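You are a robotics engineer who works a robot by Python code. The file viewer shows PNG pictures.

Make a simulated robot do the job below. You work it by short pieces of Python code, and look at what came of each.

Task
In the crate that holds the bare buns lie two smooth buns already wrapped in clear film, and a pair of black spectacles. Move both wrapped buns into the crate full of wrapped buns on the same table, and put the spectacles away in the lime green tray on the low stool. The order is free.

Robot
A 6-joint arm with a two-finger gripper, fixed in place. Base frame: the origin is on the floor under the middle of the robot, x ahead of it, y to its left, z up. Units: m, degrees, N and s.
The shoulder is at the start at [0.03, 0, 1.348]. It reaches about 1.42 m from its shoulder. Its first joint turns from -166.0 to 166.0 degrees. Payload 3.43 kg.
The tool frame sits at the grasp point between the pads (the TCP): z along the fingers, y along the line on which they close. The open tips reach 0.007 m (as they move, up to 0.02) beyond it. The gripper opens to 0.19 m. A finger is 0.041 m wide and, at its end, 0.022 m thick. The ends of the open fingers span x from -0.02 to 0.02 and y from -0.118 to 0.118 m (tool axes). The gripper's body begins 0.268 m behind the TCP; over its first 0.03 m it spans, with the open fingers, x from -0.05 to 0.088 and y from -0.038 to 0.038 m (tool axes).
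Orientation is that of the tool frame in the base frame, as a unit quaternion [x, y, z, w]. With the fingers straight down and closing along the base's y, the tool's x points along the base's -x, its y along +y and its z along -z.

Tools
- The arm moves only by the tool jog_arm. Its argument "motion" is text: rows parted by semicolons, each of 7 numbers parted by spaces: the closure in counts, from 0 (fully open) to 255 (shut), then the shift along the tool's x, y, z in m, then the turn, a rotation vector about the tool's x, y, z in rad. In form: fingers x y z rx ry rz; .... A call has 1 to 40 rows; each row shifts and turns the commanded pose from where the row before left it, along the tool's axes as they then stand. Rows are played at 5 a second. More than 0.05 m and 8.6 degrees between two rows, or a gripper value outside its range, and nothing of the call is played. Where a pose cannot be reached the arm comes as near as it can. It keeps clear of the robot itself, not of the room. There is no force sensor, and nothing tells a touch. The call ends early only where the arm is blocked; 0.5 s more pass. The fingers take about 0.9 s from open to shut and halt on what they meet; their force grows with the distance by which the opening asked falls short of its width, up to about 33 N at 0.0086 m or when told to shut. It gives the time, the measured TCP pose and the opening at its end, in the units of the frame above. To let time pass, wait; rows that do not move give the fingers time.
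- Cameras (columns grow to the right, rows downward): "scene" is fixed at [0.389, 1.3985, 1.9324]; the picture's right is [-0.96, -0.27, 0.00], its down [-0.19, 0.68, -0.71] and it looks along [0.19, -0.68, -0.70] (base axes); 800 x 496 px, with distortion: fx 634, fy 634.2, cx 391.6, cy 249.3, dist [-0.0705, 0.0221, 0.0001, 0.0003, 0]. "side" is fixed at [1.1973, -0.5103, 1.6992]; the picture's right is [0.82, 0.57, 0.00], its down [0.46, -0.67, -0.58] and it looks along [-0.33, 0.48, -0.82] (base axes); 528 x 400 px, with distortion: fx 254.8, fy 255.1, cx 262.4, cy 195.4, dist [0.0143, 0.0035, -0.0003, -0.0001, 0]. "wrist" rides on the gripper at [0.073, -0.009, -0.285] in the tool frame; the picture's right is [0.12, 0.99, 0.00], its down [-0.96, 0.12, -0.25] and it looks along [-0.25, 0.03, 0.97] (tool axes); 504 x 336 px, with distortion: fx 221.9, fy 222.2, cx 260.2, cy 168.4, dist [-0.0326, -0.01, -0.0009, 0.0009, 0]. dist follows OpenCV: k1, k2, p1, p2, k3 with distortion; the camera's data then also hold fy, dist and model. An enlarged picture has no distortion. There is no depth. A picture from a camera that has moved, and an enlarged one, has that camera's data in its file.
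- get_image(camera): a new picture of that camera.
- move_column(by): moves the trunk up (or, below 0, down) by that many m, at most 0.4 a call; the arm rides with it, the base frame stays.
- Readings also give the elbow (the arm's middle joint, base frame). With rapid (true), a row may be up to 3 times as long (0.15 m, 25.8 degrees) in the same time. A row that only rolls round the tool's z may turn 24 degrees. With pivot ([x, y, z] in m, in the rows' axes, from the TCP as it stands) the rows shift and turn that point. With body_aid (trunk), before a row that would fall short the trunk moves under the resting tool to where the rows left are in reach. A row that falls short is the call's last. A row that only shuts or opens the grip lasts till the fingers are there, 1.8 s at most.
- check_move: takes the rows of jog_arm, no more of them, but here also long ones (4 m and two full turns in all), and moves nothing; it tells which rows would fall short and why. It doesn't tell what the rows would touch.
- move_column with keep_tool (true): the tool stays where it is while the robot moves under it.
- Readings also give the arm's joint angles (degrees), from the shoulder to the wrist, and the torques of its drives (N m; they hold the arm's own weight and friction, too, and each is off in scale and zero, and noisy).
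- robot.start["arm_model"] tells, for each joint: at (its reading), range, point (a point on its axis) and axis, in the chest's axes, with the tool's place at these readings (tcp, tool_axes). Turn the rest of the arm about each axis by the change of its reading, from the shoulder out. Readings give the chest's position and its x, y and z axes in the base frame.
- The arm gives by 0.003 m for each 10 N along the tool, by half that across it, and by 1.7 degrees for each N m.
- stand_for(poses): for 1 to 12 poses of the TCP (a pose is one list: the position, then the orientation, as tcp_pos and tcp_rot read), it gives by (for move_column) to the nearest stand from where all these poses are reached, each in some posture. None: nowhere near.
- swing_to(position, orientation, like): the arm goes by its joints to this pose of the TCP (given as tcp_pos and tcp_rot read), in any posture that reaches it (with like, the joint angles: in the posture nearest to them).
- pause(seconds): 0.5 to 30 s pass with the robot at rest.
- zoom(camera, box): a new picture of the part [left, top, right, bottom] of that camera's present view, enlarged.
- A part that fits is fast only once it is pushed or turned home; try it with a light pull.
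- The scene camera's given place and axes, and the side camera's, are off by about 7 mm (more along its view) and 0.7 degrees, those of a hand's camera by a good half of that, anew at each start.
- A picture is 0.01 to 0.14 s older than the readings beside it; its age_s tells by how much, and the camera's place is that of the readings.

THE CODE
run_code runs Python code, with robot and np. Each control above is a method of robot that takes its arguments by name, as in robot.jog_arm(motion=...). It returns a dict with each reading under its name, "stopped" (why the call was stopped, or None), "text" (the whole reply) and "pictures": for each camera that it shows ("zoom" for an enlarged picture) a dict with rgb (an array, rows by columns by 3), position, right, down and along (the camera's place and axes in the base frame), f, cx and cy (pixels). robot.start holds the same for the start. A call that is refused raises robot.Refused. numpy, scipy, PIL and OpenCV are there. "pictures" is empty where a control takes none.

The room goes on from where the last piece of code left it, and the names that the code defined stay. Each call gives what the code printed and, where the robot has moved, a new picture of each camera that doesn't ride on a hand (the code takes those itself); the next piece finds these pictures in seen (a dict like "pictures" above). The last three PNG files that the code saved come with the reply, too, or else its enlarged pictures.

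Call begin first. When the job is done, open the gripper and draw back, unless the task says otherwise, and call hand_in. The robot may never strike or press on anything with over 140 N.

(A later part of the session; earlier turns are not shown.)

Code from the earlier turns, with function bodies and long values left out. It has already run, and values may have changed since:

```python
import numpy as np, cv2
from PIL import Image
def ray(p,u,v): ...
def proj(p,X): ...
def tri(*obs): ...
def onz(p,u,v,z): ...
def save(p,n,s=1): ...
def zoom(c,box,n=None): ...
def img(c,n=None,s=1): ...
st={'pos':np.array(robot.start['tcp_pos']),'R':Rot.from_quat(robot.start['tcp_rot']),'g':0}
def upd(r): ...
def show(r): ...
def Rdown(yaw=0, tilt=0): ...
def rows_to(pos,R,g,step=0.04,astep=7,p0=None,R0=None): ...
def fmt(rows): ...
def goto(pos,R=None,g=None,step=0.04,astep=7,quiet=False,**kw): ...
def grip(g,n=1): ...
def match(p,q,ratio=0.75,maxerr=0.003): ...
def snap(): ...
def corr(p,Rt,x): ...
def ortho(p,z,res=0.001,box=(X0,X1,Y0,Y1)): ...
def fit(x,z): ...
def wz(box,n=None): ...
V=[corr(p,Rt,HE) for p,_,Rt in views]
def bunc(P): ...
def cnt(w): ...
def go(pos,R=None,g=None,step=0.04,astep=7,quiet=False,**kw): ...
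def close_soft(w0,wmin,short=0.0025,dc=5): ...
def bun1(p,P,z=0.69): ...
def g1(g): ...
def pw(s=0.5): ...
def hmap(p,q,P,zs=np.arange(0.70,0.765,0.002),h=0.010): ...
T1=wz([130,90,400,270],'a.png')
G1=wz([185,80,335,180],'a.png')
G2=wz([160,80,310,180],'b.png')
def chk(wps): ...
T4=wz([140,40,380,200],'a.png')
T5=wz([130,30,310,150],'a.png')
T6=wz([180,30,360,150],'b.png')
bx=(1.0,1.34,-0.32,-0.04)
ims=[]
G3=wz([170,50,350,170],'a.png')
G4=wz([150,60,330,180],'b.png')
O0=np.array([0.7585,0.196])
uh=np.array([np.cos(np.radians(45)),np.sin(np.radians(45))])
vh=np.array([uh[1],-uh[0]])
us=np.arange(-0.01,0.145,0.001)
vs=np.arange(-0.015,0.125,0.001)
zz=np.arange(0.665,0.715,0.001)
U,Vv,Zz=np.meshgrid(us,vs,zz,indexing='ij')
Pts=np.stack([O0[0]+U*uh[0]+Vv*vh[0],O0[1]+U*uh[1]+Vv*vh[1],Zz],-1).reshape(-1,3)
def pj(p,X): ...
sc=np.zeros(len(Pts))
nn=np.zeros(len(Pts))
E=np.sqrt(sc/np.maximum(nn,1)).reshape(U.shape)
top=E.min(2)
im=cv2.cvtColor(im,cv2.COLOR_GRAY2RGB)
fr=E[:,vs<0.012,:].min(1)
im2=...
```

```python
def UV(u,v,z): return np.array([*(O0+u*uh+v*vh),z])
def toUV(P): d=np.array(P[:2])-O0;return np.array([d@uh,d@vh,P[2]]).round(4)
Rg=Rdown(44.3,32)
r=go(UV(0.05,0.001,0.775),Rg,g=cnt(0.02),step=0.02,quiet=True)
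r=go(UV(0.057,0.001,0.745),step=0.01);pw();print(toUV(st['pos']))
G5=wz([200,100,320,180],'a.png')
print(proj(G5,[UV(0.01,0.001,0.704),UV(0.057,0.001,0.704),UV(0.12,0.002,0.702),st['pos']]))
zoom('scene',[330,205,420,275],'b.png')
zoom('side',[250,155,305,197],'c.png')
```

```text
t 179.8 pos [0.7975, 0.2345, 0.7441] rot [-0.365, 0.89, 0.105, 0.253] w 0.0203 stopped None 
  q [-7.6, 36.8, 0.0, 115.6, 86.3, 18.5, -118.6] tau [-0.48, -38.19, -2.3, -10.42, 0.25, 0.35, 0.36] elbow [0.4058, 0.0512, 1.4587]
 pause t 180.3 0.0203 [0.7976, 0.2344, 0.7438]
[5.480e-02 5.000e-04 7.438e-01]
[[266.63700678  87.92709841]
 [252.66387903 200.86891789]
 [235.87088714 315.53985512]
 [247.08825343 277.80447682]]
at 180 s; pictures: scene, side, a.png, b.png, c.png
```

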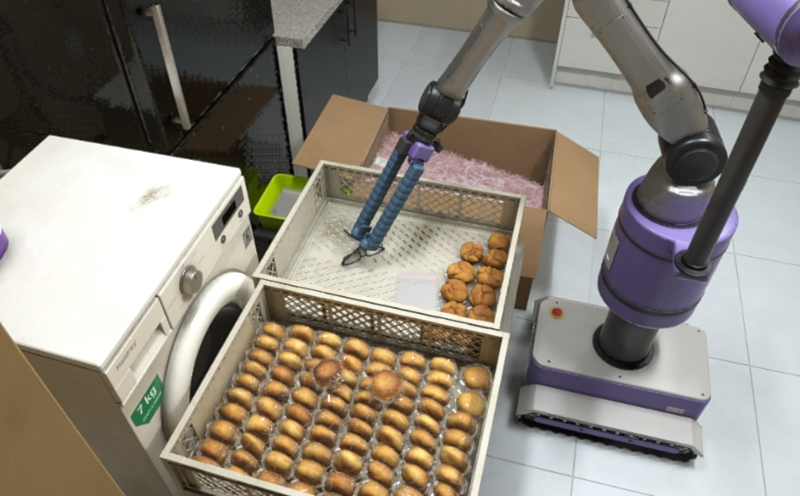

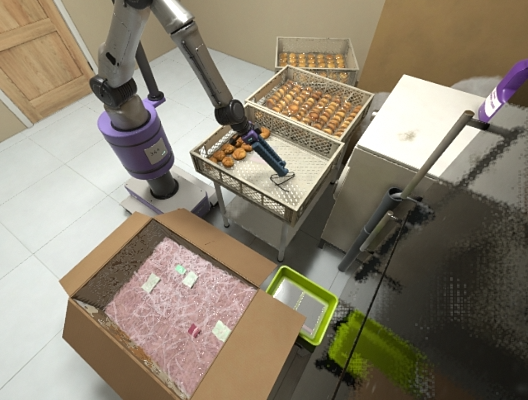

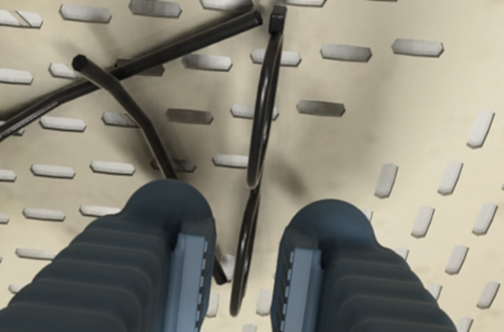

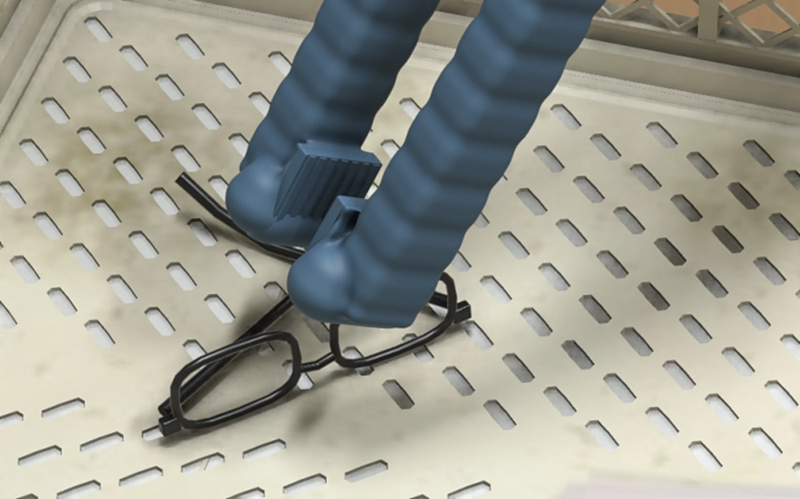

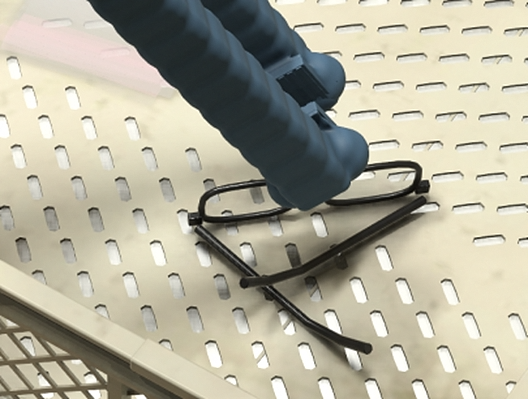

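```python
r=go(UV(0.059,0.001,0.718),step=0.005);pw();print(toUV(st['pos']))
G6=wz([200,100,320,180])
r=go(UV(0.059,0.001,0.7065),step=0.003);pw();print(toUV(st['pos']))
G7=wz([200,100,320,180])
Image.fromarray(np.hstack([G6['rgb'],G7['rgb']])).save('a.png')
zoom('scene',[330,215,410,275],'b.png')
zoom('side',[255,158,305,197],'c.png')
```

```text
t 181.9 pos [0.802, 0.2357, 0.7156] rot [-0.365, 0.89, 0.105, 0.253] w 0.0203 stopped None 
  q [-7.6, 39.5, 0.0, 115.4, 93.6, 18.5, -126.3] tau [-2.18, -40.33, -2.06, -9.51, 0.18, 0.8, 0.35] elbow [0.4233, 0.0507, 1.4375]
 pause t 182.4 0.0203 [0.8021, 0.2358, 0.7156]
[0.059  0.0027 0.7156]
t 183.6 pos [0.8011, 0.235, 0.7067] rot [-0.364, 0.89, 0.105, 0.253] w 0.0203 stopped None 
  q [-7.6, 40.3, 0.0, 115.5, 96.6, 18.6, -129.5] tau [-1.02, -39.57, -3.02, -8.94, 0.04, 0.61, 0.54] elbow [0.4306, 0.0544, 1.4339]
 pause t 184.1 0.0203 [0.8007, 0.2348, 0.7065]
[0.0573 0.0024 0.7065]
at 184 s; pictures: scene, side, a.png, b.png, c.png
```

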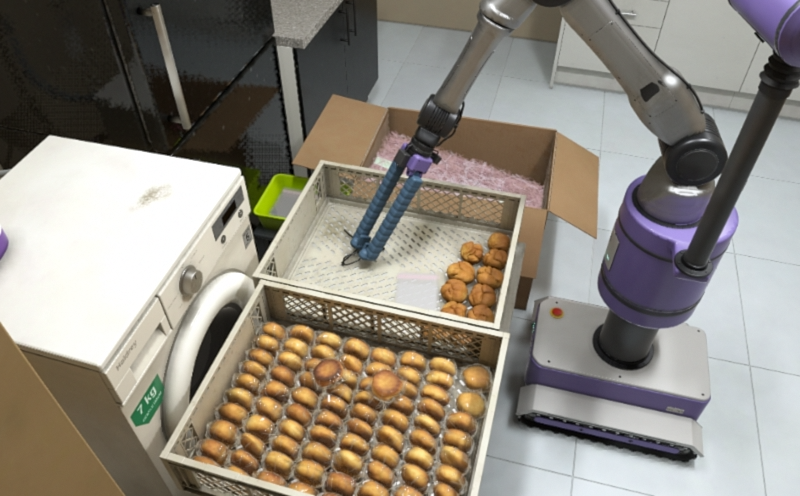

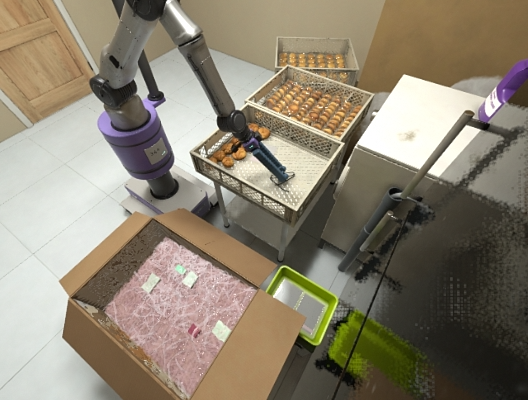

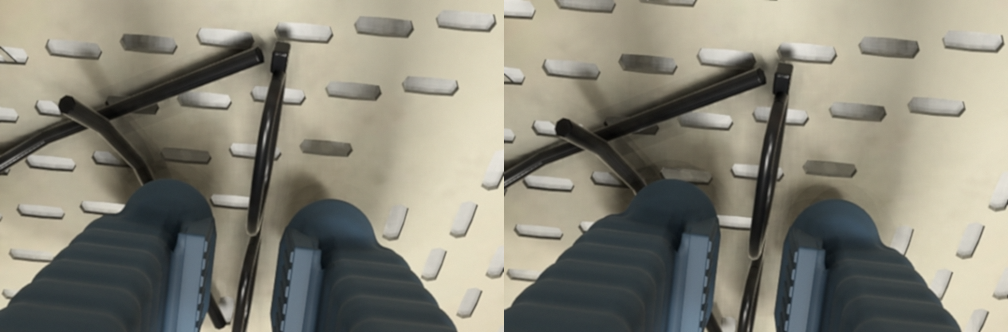

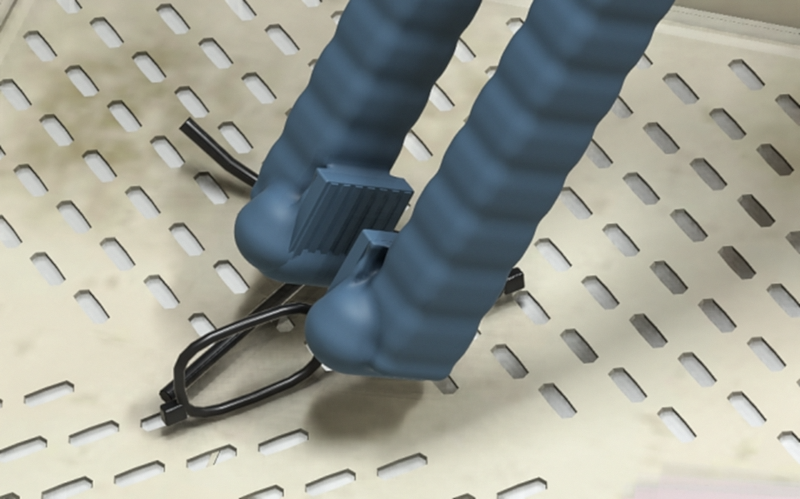

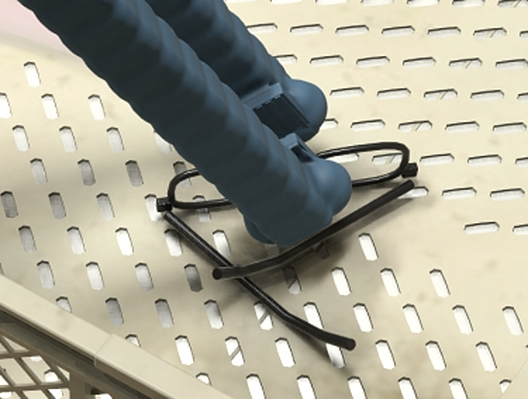

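```python
r=go(UV(0.059,0.0,0.7045),step=0.002);pw();print(toUV(st['pos']))
for g in (238,246,255): g1(g)
pw()
zpick=st['pos'][2];Rpick=st['R'];Ppick=st['pos'].copy()
G8=wz([200,100,320,180])
r=go(UV(0.059,0.0,0.722),step=0.004);pw();print(toUV(st['pos']))
G9=wz([200,100,320,180])
Image.fromarray(np.hstack([G8['rgb'],G9['rgb']])).save('a.png')
zoom('scene',[330,215,410,275],'b.png')
zoom('side',[255,158,305,197],'c.png')
```

```text
t 184.8 pos [0.7988, 0.2369, 0.7046] rot [-0.364, 0.89, 0.104, 0.253] w 0.0203 stopped None 
  q [-7.7, 40.4, 0.0, 115.9, 98.2, 18.6, -131.0] tau [-0.89, -39.21, -1.77, -9.05, 0.19, 0.82, 0.23] elbow [0.432, 0.0519, 1.4375]
 pause t 185.3 0.0203 [0.7989, 0.2367, 0.7045]
[ 5.730e-02 -2.000e-04  7.045e-01]
g 238 0.0127 t 185.9 0.013 [0.799, 0.2366, 0.7043]
g 246 0.0067 t 186.5 0.0062 [0.7987, 0.2365, 0.7036]
g 255 0.0 t 187.1 0.0062 [0.7997, 0.2366, 0.7029]
 pause t 187.6 0.0062 [0.7997, 0.2366, 0.7029]
t 189.0 pos [0.7979, 0.2354, 0.7219] rot [-0.366, 0.889, 0.104, 0.254] w 0.0062 stopped None 
  q [-7.7, 38.8, 0.0, 115.8, 93.4, 18.5, -126.1] tau [-0.37, -40.12, -2.35, -10.15, 0.19, 0.51, 0.23] elbow [0.4206, 0.0503, 1.4461]
 pause t 189.5 0.0062 [0.7979, 0.2354, 0.7216]
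[0.0557 0.     0.7216]
at 189 s; pictures: scene, side, a.png, b.png, c.png
```

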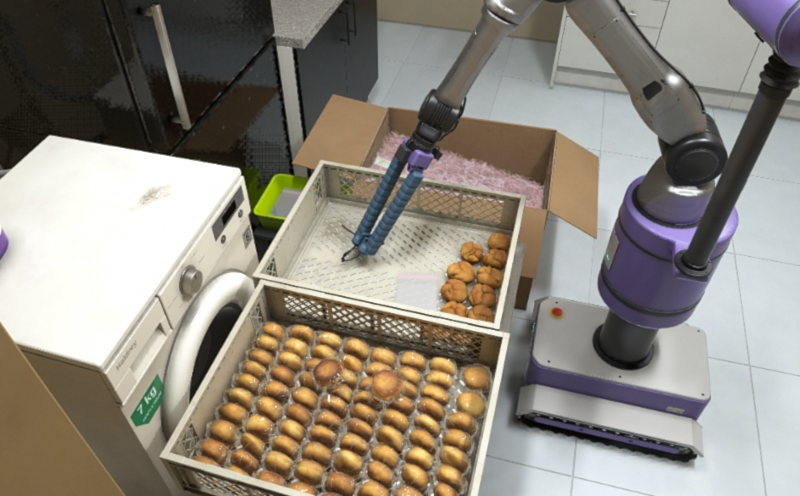

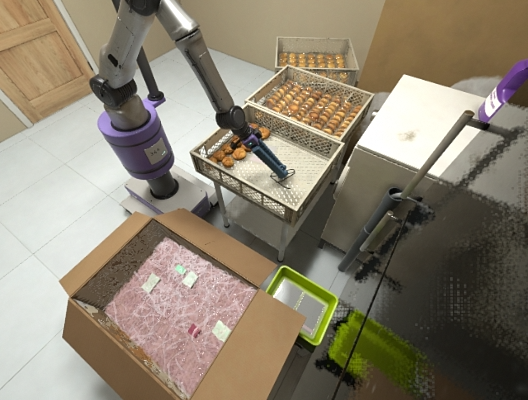

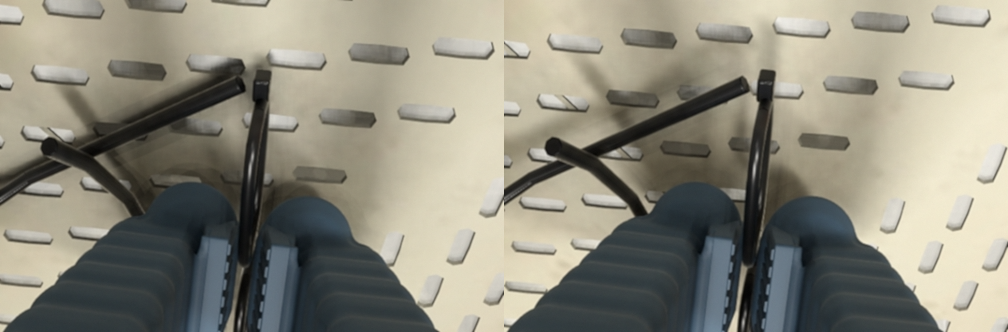

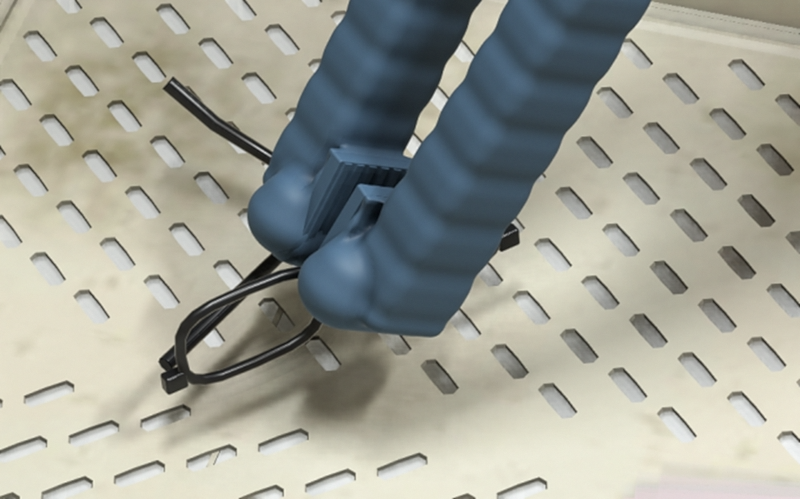

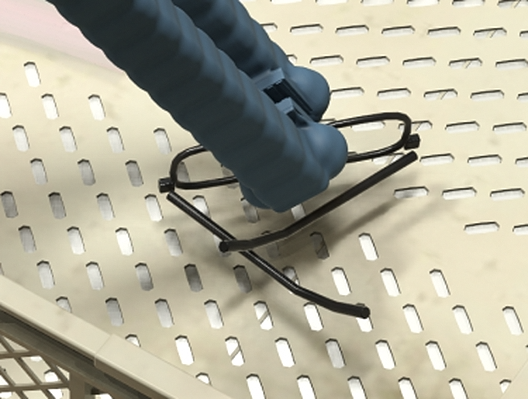

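```python
r=go(UV(0.059,0.0,0.89),step=0.02,quiet=True)
r=go([0.85,0.15,0.91],Rdown(30,32),step=0.025,astep=4,quiet=True)
r=go([1.02,-0.115,0.91],Rdown(0,32),step=0.03,astep=4)
r=go([1.10,-0.115,0.72],step=0.03,quiet=True)
r=go([1.135,-0.115,0.61],step=0.02);pw()
T7=wz([140,60,350,200],'a.png')
zoom('side',[240,230,360,350],'b.png')
```

```text
t 196.0 pos [1.0199, -0.1177, 0.909] rot [-0.001, 0.962, -0.001, 0.274] w 0.0062 stopped None 
  q [8.7, 38.3, 0.0, 83.0, 10.1, 27.5, -16.6] tau [-0.68, -44.49, -1.62, -14.9, 0.23, -0.89, -0.03] elbow [0.4148, -0.0579, 1.4492]
t 199.8 pos [1.1356, -0.1182, 0.6114] rot [-0.001, 0.962, -0.001, 0.274] w 0.0062 stopped None 
  q [7.6, 66.5, 0.0, 64.9, 13.7, 17.4, -19.8] tau [-2.14, -57.11, -2.89, -14.75, 0.03, -0.94, 0.39] elbow [0.5651, -0.0738, 1.2132]
 pause t 200.3 0.0062 [1.1355, -0.1182, 0.6119]
at 200 s; pictures: scene, side, a.png, b.png
```

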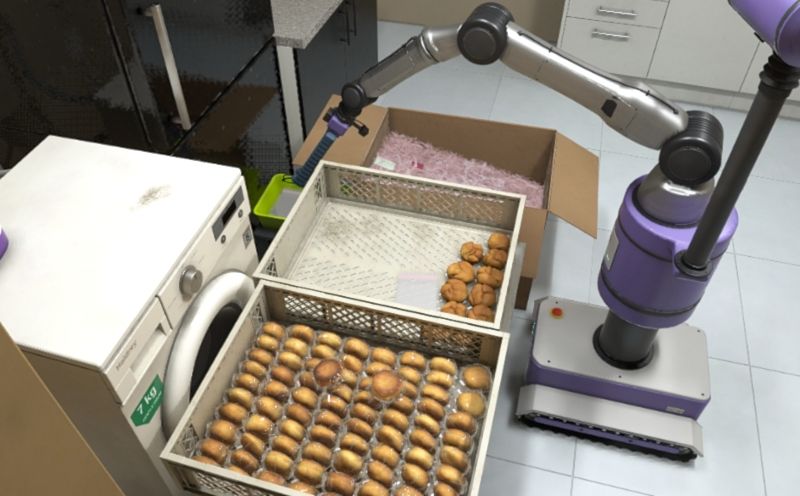

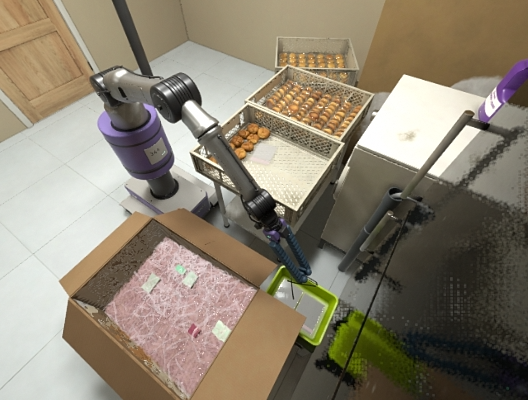

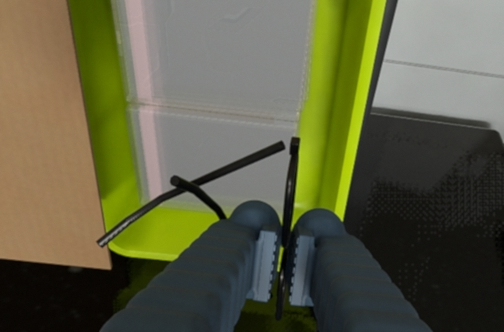

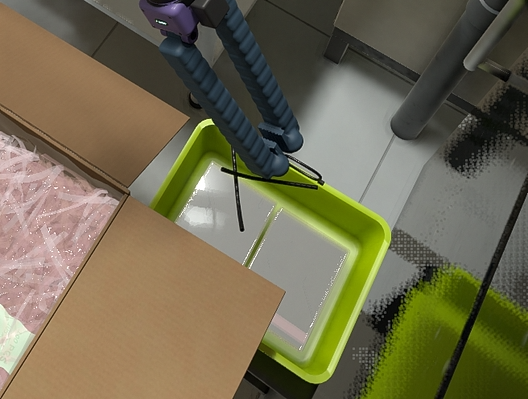

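```python
r=go([1.137,-0.108,0.59],step=0.012,quiet=True)
r=go([1.14,-0.108,0.51],step=0.012)
T8=wz([140,80,350,220],'c.png')
r=go([1.14,-0.137,0.475],step=0.008);pw()
T9=wz([140,80,350,220],'a.png')
zoom('side',[250,250,350,350],'b.png')
```

```text
t 203.0 pos [1.1404, -0.1081, 0.5119] rot [-0.002, 0.961, 0.001, 0.276] w 0.0062 stopped None 
  q [7.0, 74.3, 0.0, 61.3, 17.5, 13.1, -23.2] tau [-1.43, -56.61, -1.93, -12.21, 0.33, -0.89, 0.05] elbow [0.5848, -0.0693, 1.1428]
t 204.6 pos [1.1399, -0.1363, 0.4729] rot [-0.002, 0.961, 0.001, 0.276] w 0.0062 stopped None 
  q [8.8, 78.0, 0.0, 57.9, 21.9, 13.2, -29.0] tau [-0.54, -57.43, -2.57, -12.93, 0.16, -0.84, 0.24] elbow [0.5897, -0.0866, 1.1069]
 pause t 205.1 0.0062 [1.1398, -0.1361, 0.4726]
at 205 s; pictures: scene, side, c.png, a.png, b.png
```

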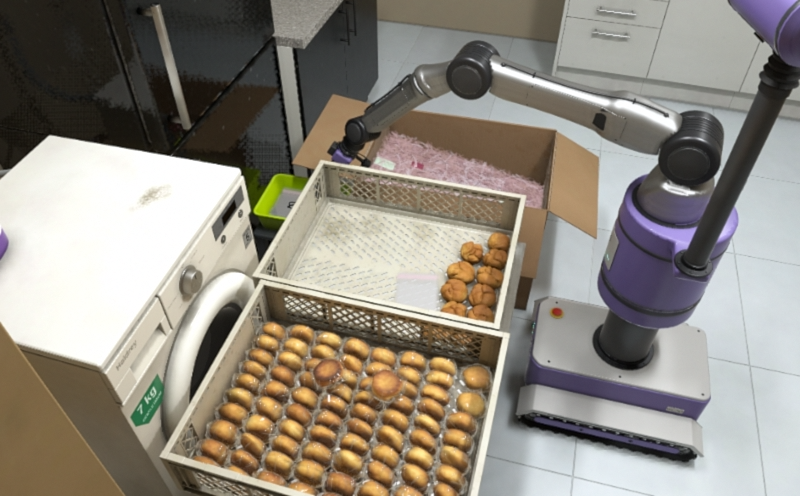

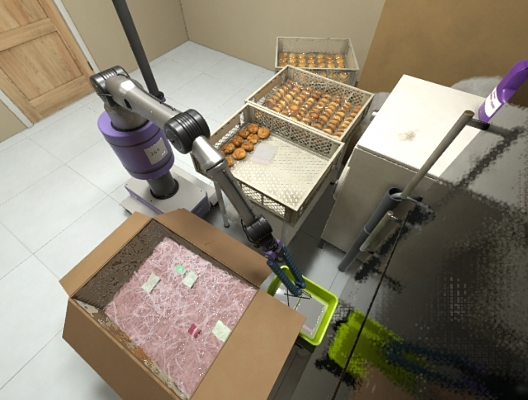

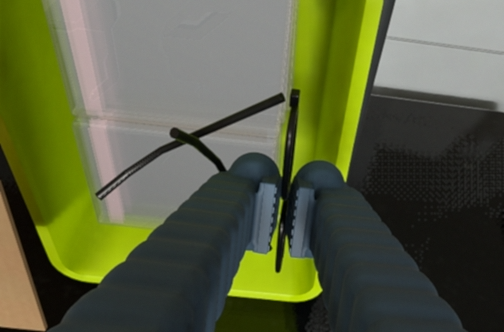

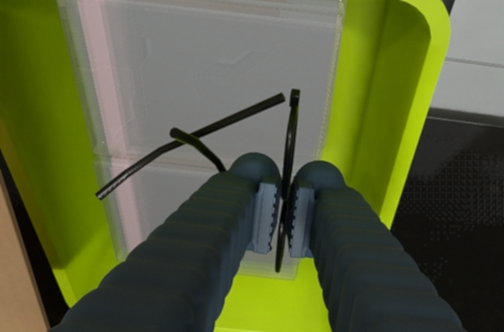

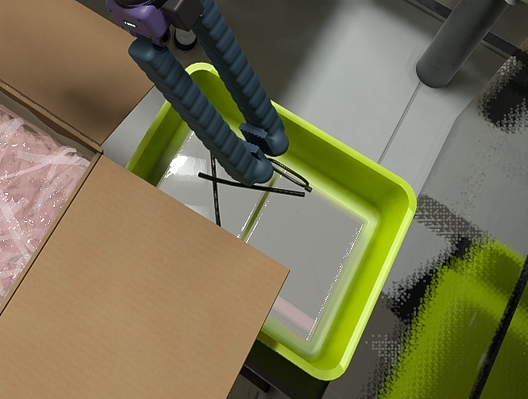

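```python
ims=[]
for z in (0.458,0.451,0.447):
    r=go([1.14,-0.137,z],step=0.004);pw()
    ims.append(wz([170,100,320,200])['rgb'])
Image.fromarray(np.hstack(ims)).save('a.png')
zoom('side',[270,270,330,315],'b.png')
zoom('scene',[250,170,320,225],'c.png')
```

```text
t 206.3 pos [1.1412, -0.1369, 0.4563] rot [-0.002, 0.961, 0.001, 0.276] w 0.0062 stopped None 
  q [8.8, 79.6, 0.0, 56.2, 21.6, 13.3, -28.8] tau [-0.14, -59.4, -2.79, -13.63, -0.08, -0.55, 0.3] elbow [0.592, -0.0901, 1.0884]
 pause t 206.8 0.0062 [1.141, -0.1369, 0.4566]
t 207.5 pos [1.1411, -0.1369, 0.4529] rot [-0.002, 0.961, 0.001, 0.276] w 0.0062 stopped None 
  q [8.8, 80.1, 0.0, 55.9, 21.9, 13.2, -29.1] tau [-0.62, -54.5, -3.26, -10.21, 0.02, -0.34, 0.25] elbow [0.5941, -0.0868, 1.0865]
 pause t 208.0 0.0062 [1.1411, -0.137, 0.4529]
t 208.5 pos [1.1412, -0.137, 0.4526] rot [-0.001, 0.961, 0.0, 0.276] w 0.0062 stopped None 
  q [8.8, 80.2, 0.0, 55.8, 21.7, 13.1, -28.9] tau [0.14, -47.06, -2.67, -7.61, -0.5, 0.1, 0.42] elbow [0.5927, -0.086, 1.0849]
 pause t 209.0 0.0062 [1.1413, -0.1373, 0.4527]
at 209 s; pictures: scene, side, a.png, b.png, c.png
```

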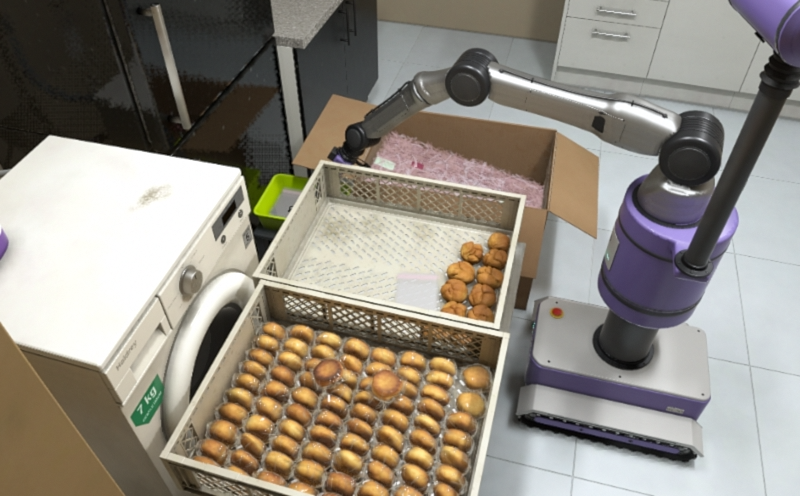

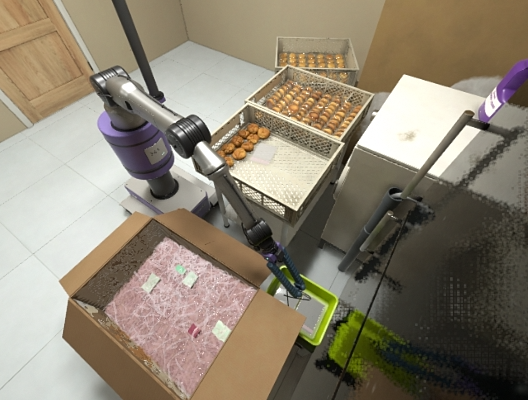

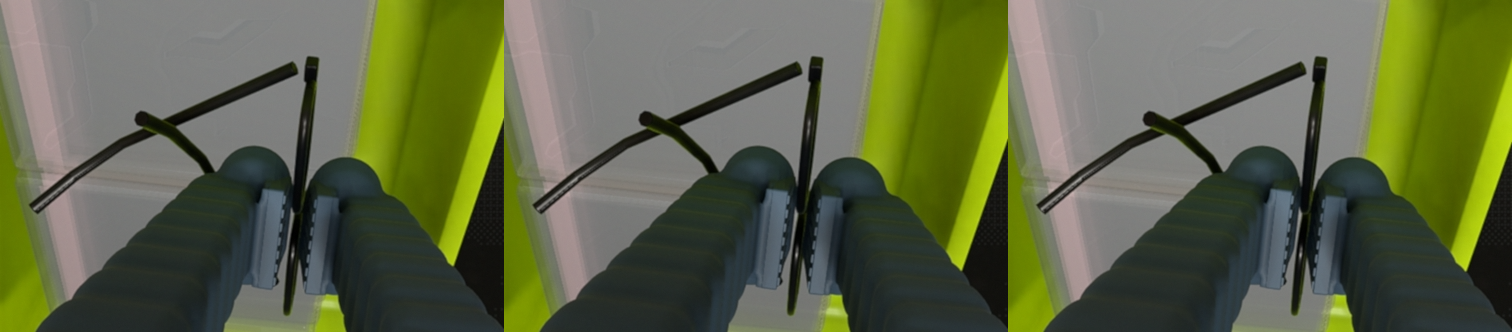

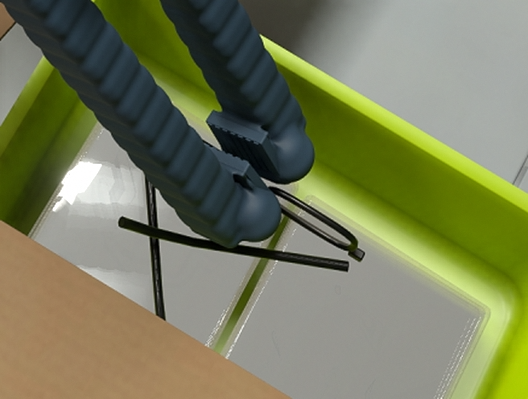

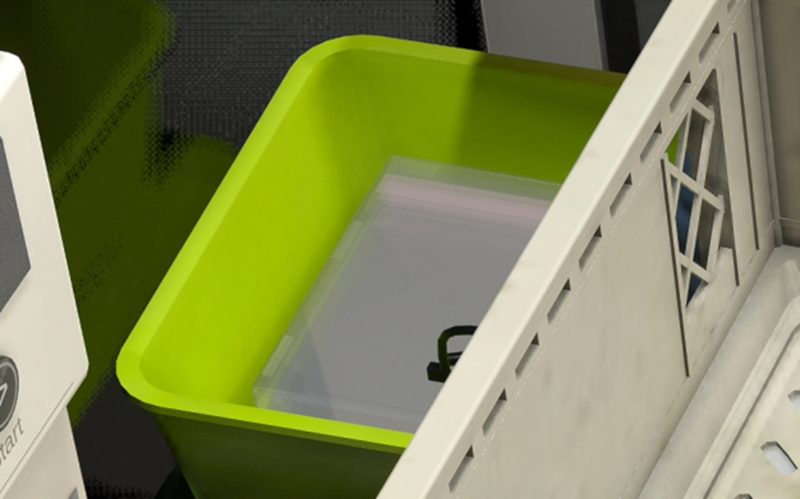

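```python
r=go([1.14,-0.137,0.4535],step=0.004);pw()
ims=[wz([170,100,320,200])['rgb']]
g1(241);pw();ims.append(wz([170,100,320,200])['rgb'])
g1(228);pw();ims.append(wz([170,100,320,200])['rgb'])
Image.fromarray(np.hstack(ims)).save('a.png')
zoom('side',[270,270,330,315],'b.png')
```

```text
t 209.7 pos [1.1406, -0.1367, 0.4529] rot [-0.001, 0.961, 0.0, 0.276] w 0.0062 stopped None 
  q [8.8, 80.0, 0.0, 56.1, 22.0, 13.0, -29.2] tau [-1.96, -55.99, -1.59, -12.87, 0.24, -0.62, 0.18] elbow [0.5922, -0.0881, 1.0821]
 pause t 210.2 0.0062 [1.1406, -0.1366, 0.4529]
g 241 0.0104 t 210.7 0.0099 [1.141, -0.1366, 0.4527]
 pause t 211.2 0.0099 [1.1411, -0.1366, 0.4528]
g 228 0.0201 t 211.8 0.0199 [1.1406, -0.1369, 0.4528]
 pause t 212.3 0.0199 [1.1406, -0.1369, 0.4527]
at 212 s; pictures: scene, side, a.png, b.png
```

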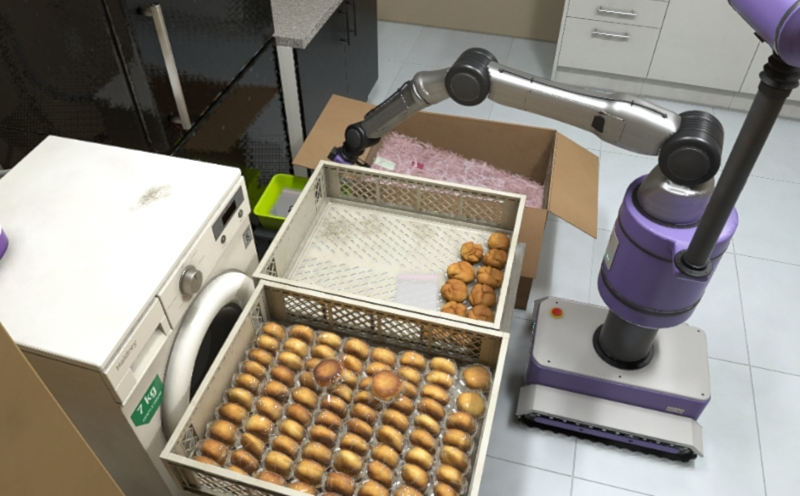

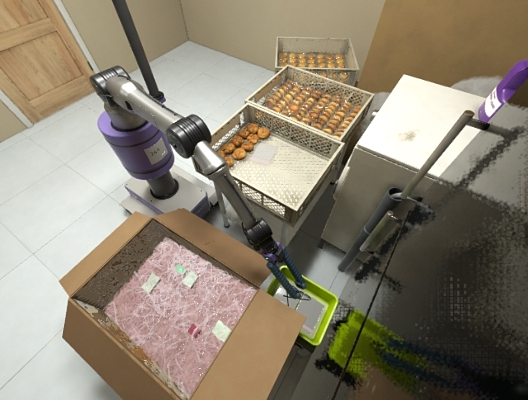

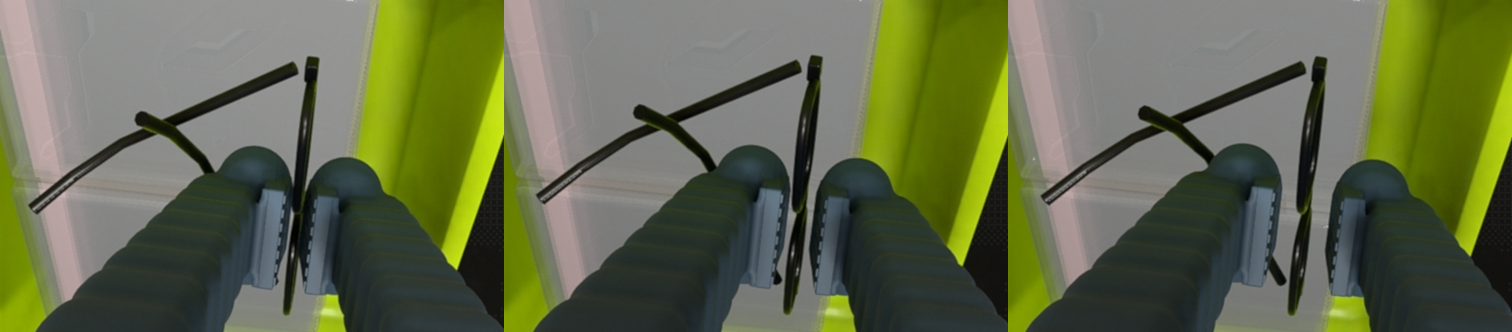

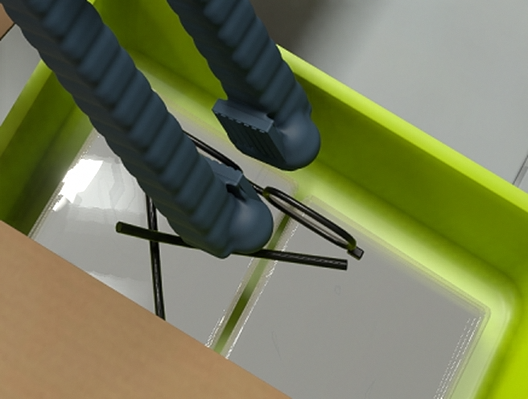

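```python
r=go([1.14,-0.137,0.50],step=0.006,quiet=True)
r=go([1.13,-0.137,0.62],step=0.02);pw()
F1=wz([150,40,350,173],'a.png')
r=go([1.08,-0.14,0.76],step=0.03,quiet=True)
r=go([0.95,-0.14,0.96],step=0.04,quiet=True)
r=go([0.78,-0.15,1.06],Rdown(0,10),g=0,step=0.04);pw(2)
zoom('side',[255,255,350,350],'b.png')
F2=zoom('scene',[150,140,560,496],'c.png')
```

```text
t 216.3 pos [1.1311, -0.1352, 0.6193] rot [-0.003, 0.961, 0.002, 0.276] w 0.0199 stopped None 
  q [8.8, 65.6, 0.0, 65.8, 16.1, 17.5, -23.0] tau [0.13, -56.3, -0.97, -14.11, 0.12, -0.86, 0.51] elbow [0.5624, -0.0814, 1.2269]
 pause t 216.8 0.0199 [1.1311, -0.1352, 0.6195]
t 221.5 pos [0.7825, -0.1506, 1.0578] rot [-0.003, 0.996, -0.002, 0.092] w 0.1899 stopped None 
  q [12.5, 23.2, 0.0, 81.8, 2.4, 64.6, -13.6] tau [-1.58, -35.33, -1.49, -14.74, -0.21, -0.35, 0.58] elbow [0.2893, -0.0579, 1.5359]
 pause t 223.5 0.1899 [0.782, -0.1505, 1.0575]
at 223 s; pictures: scene, side, a.png, b.png, c.png
```

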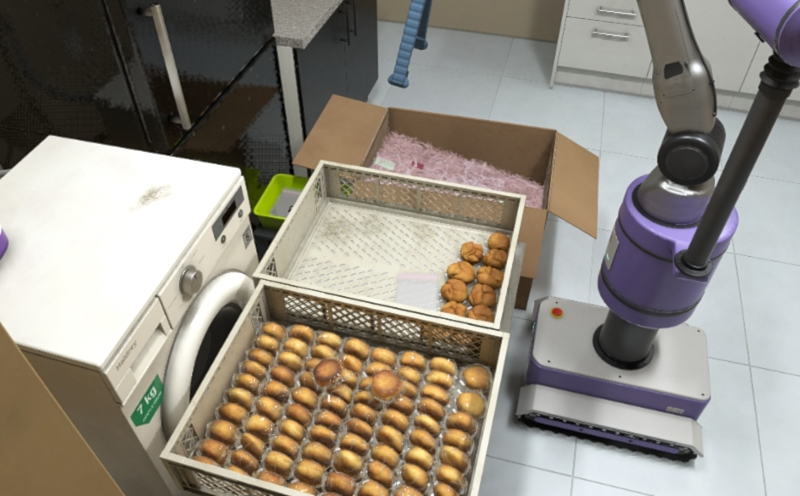

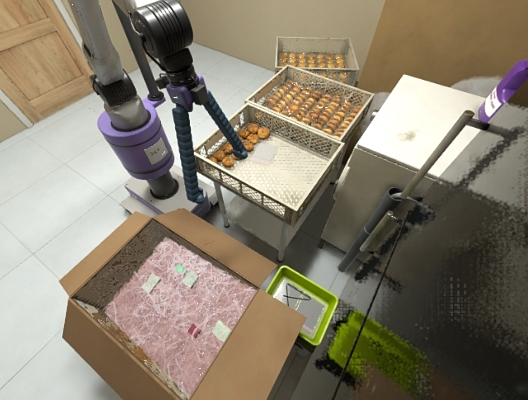

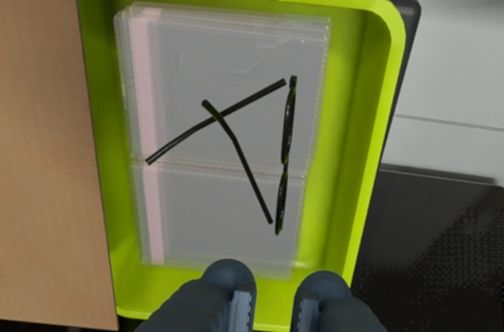

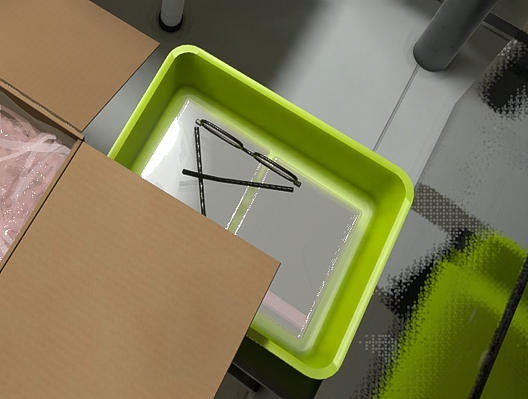

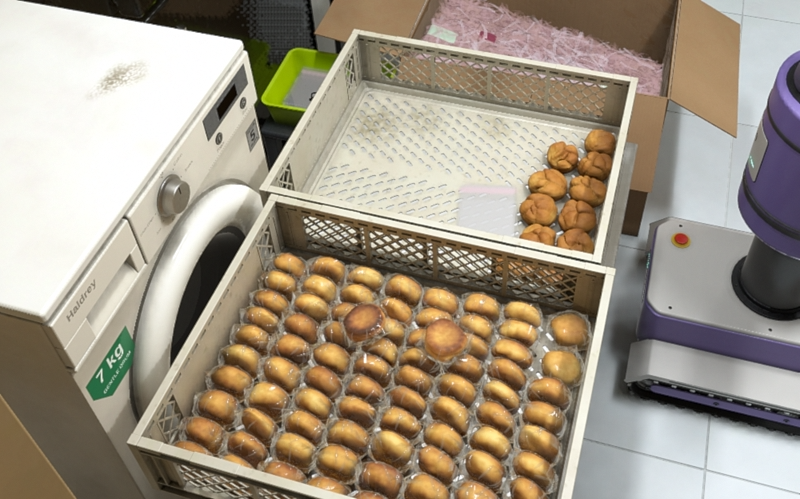

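Request:
hand_in()

```text
Handed in.
```

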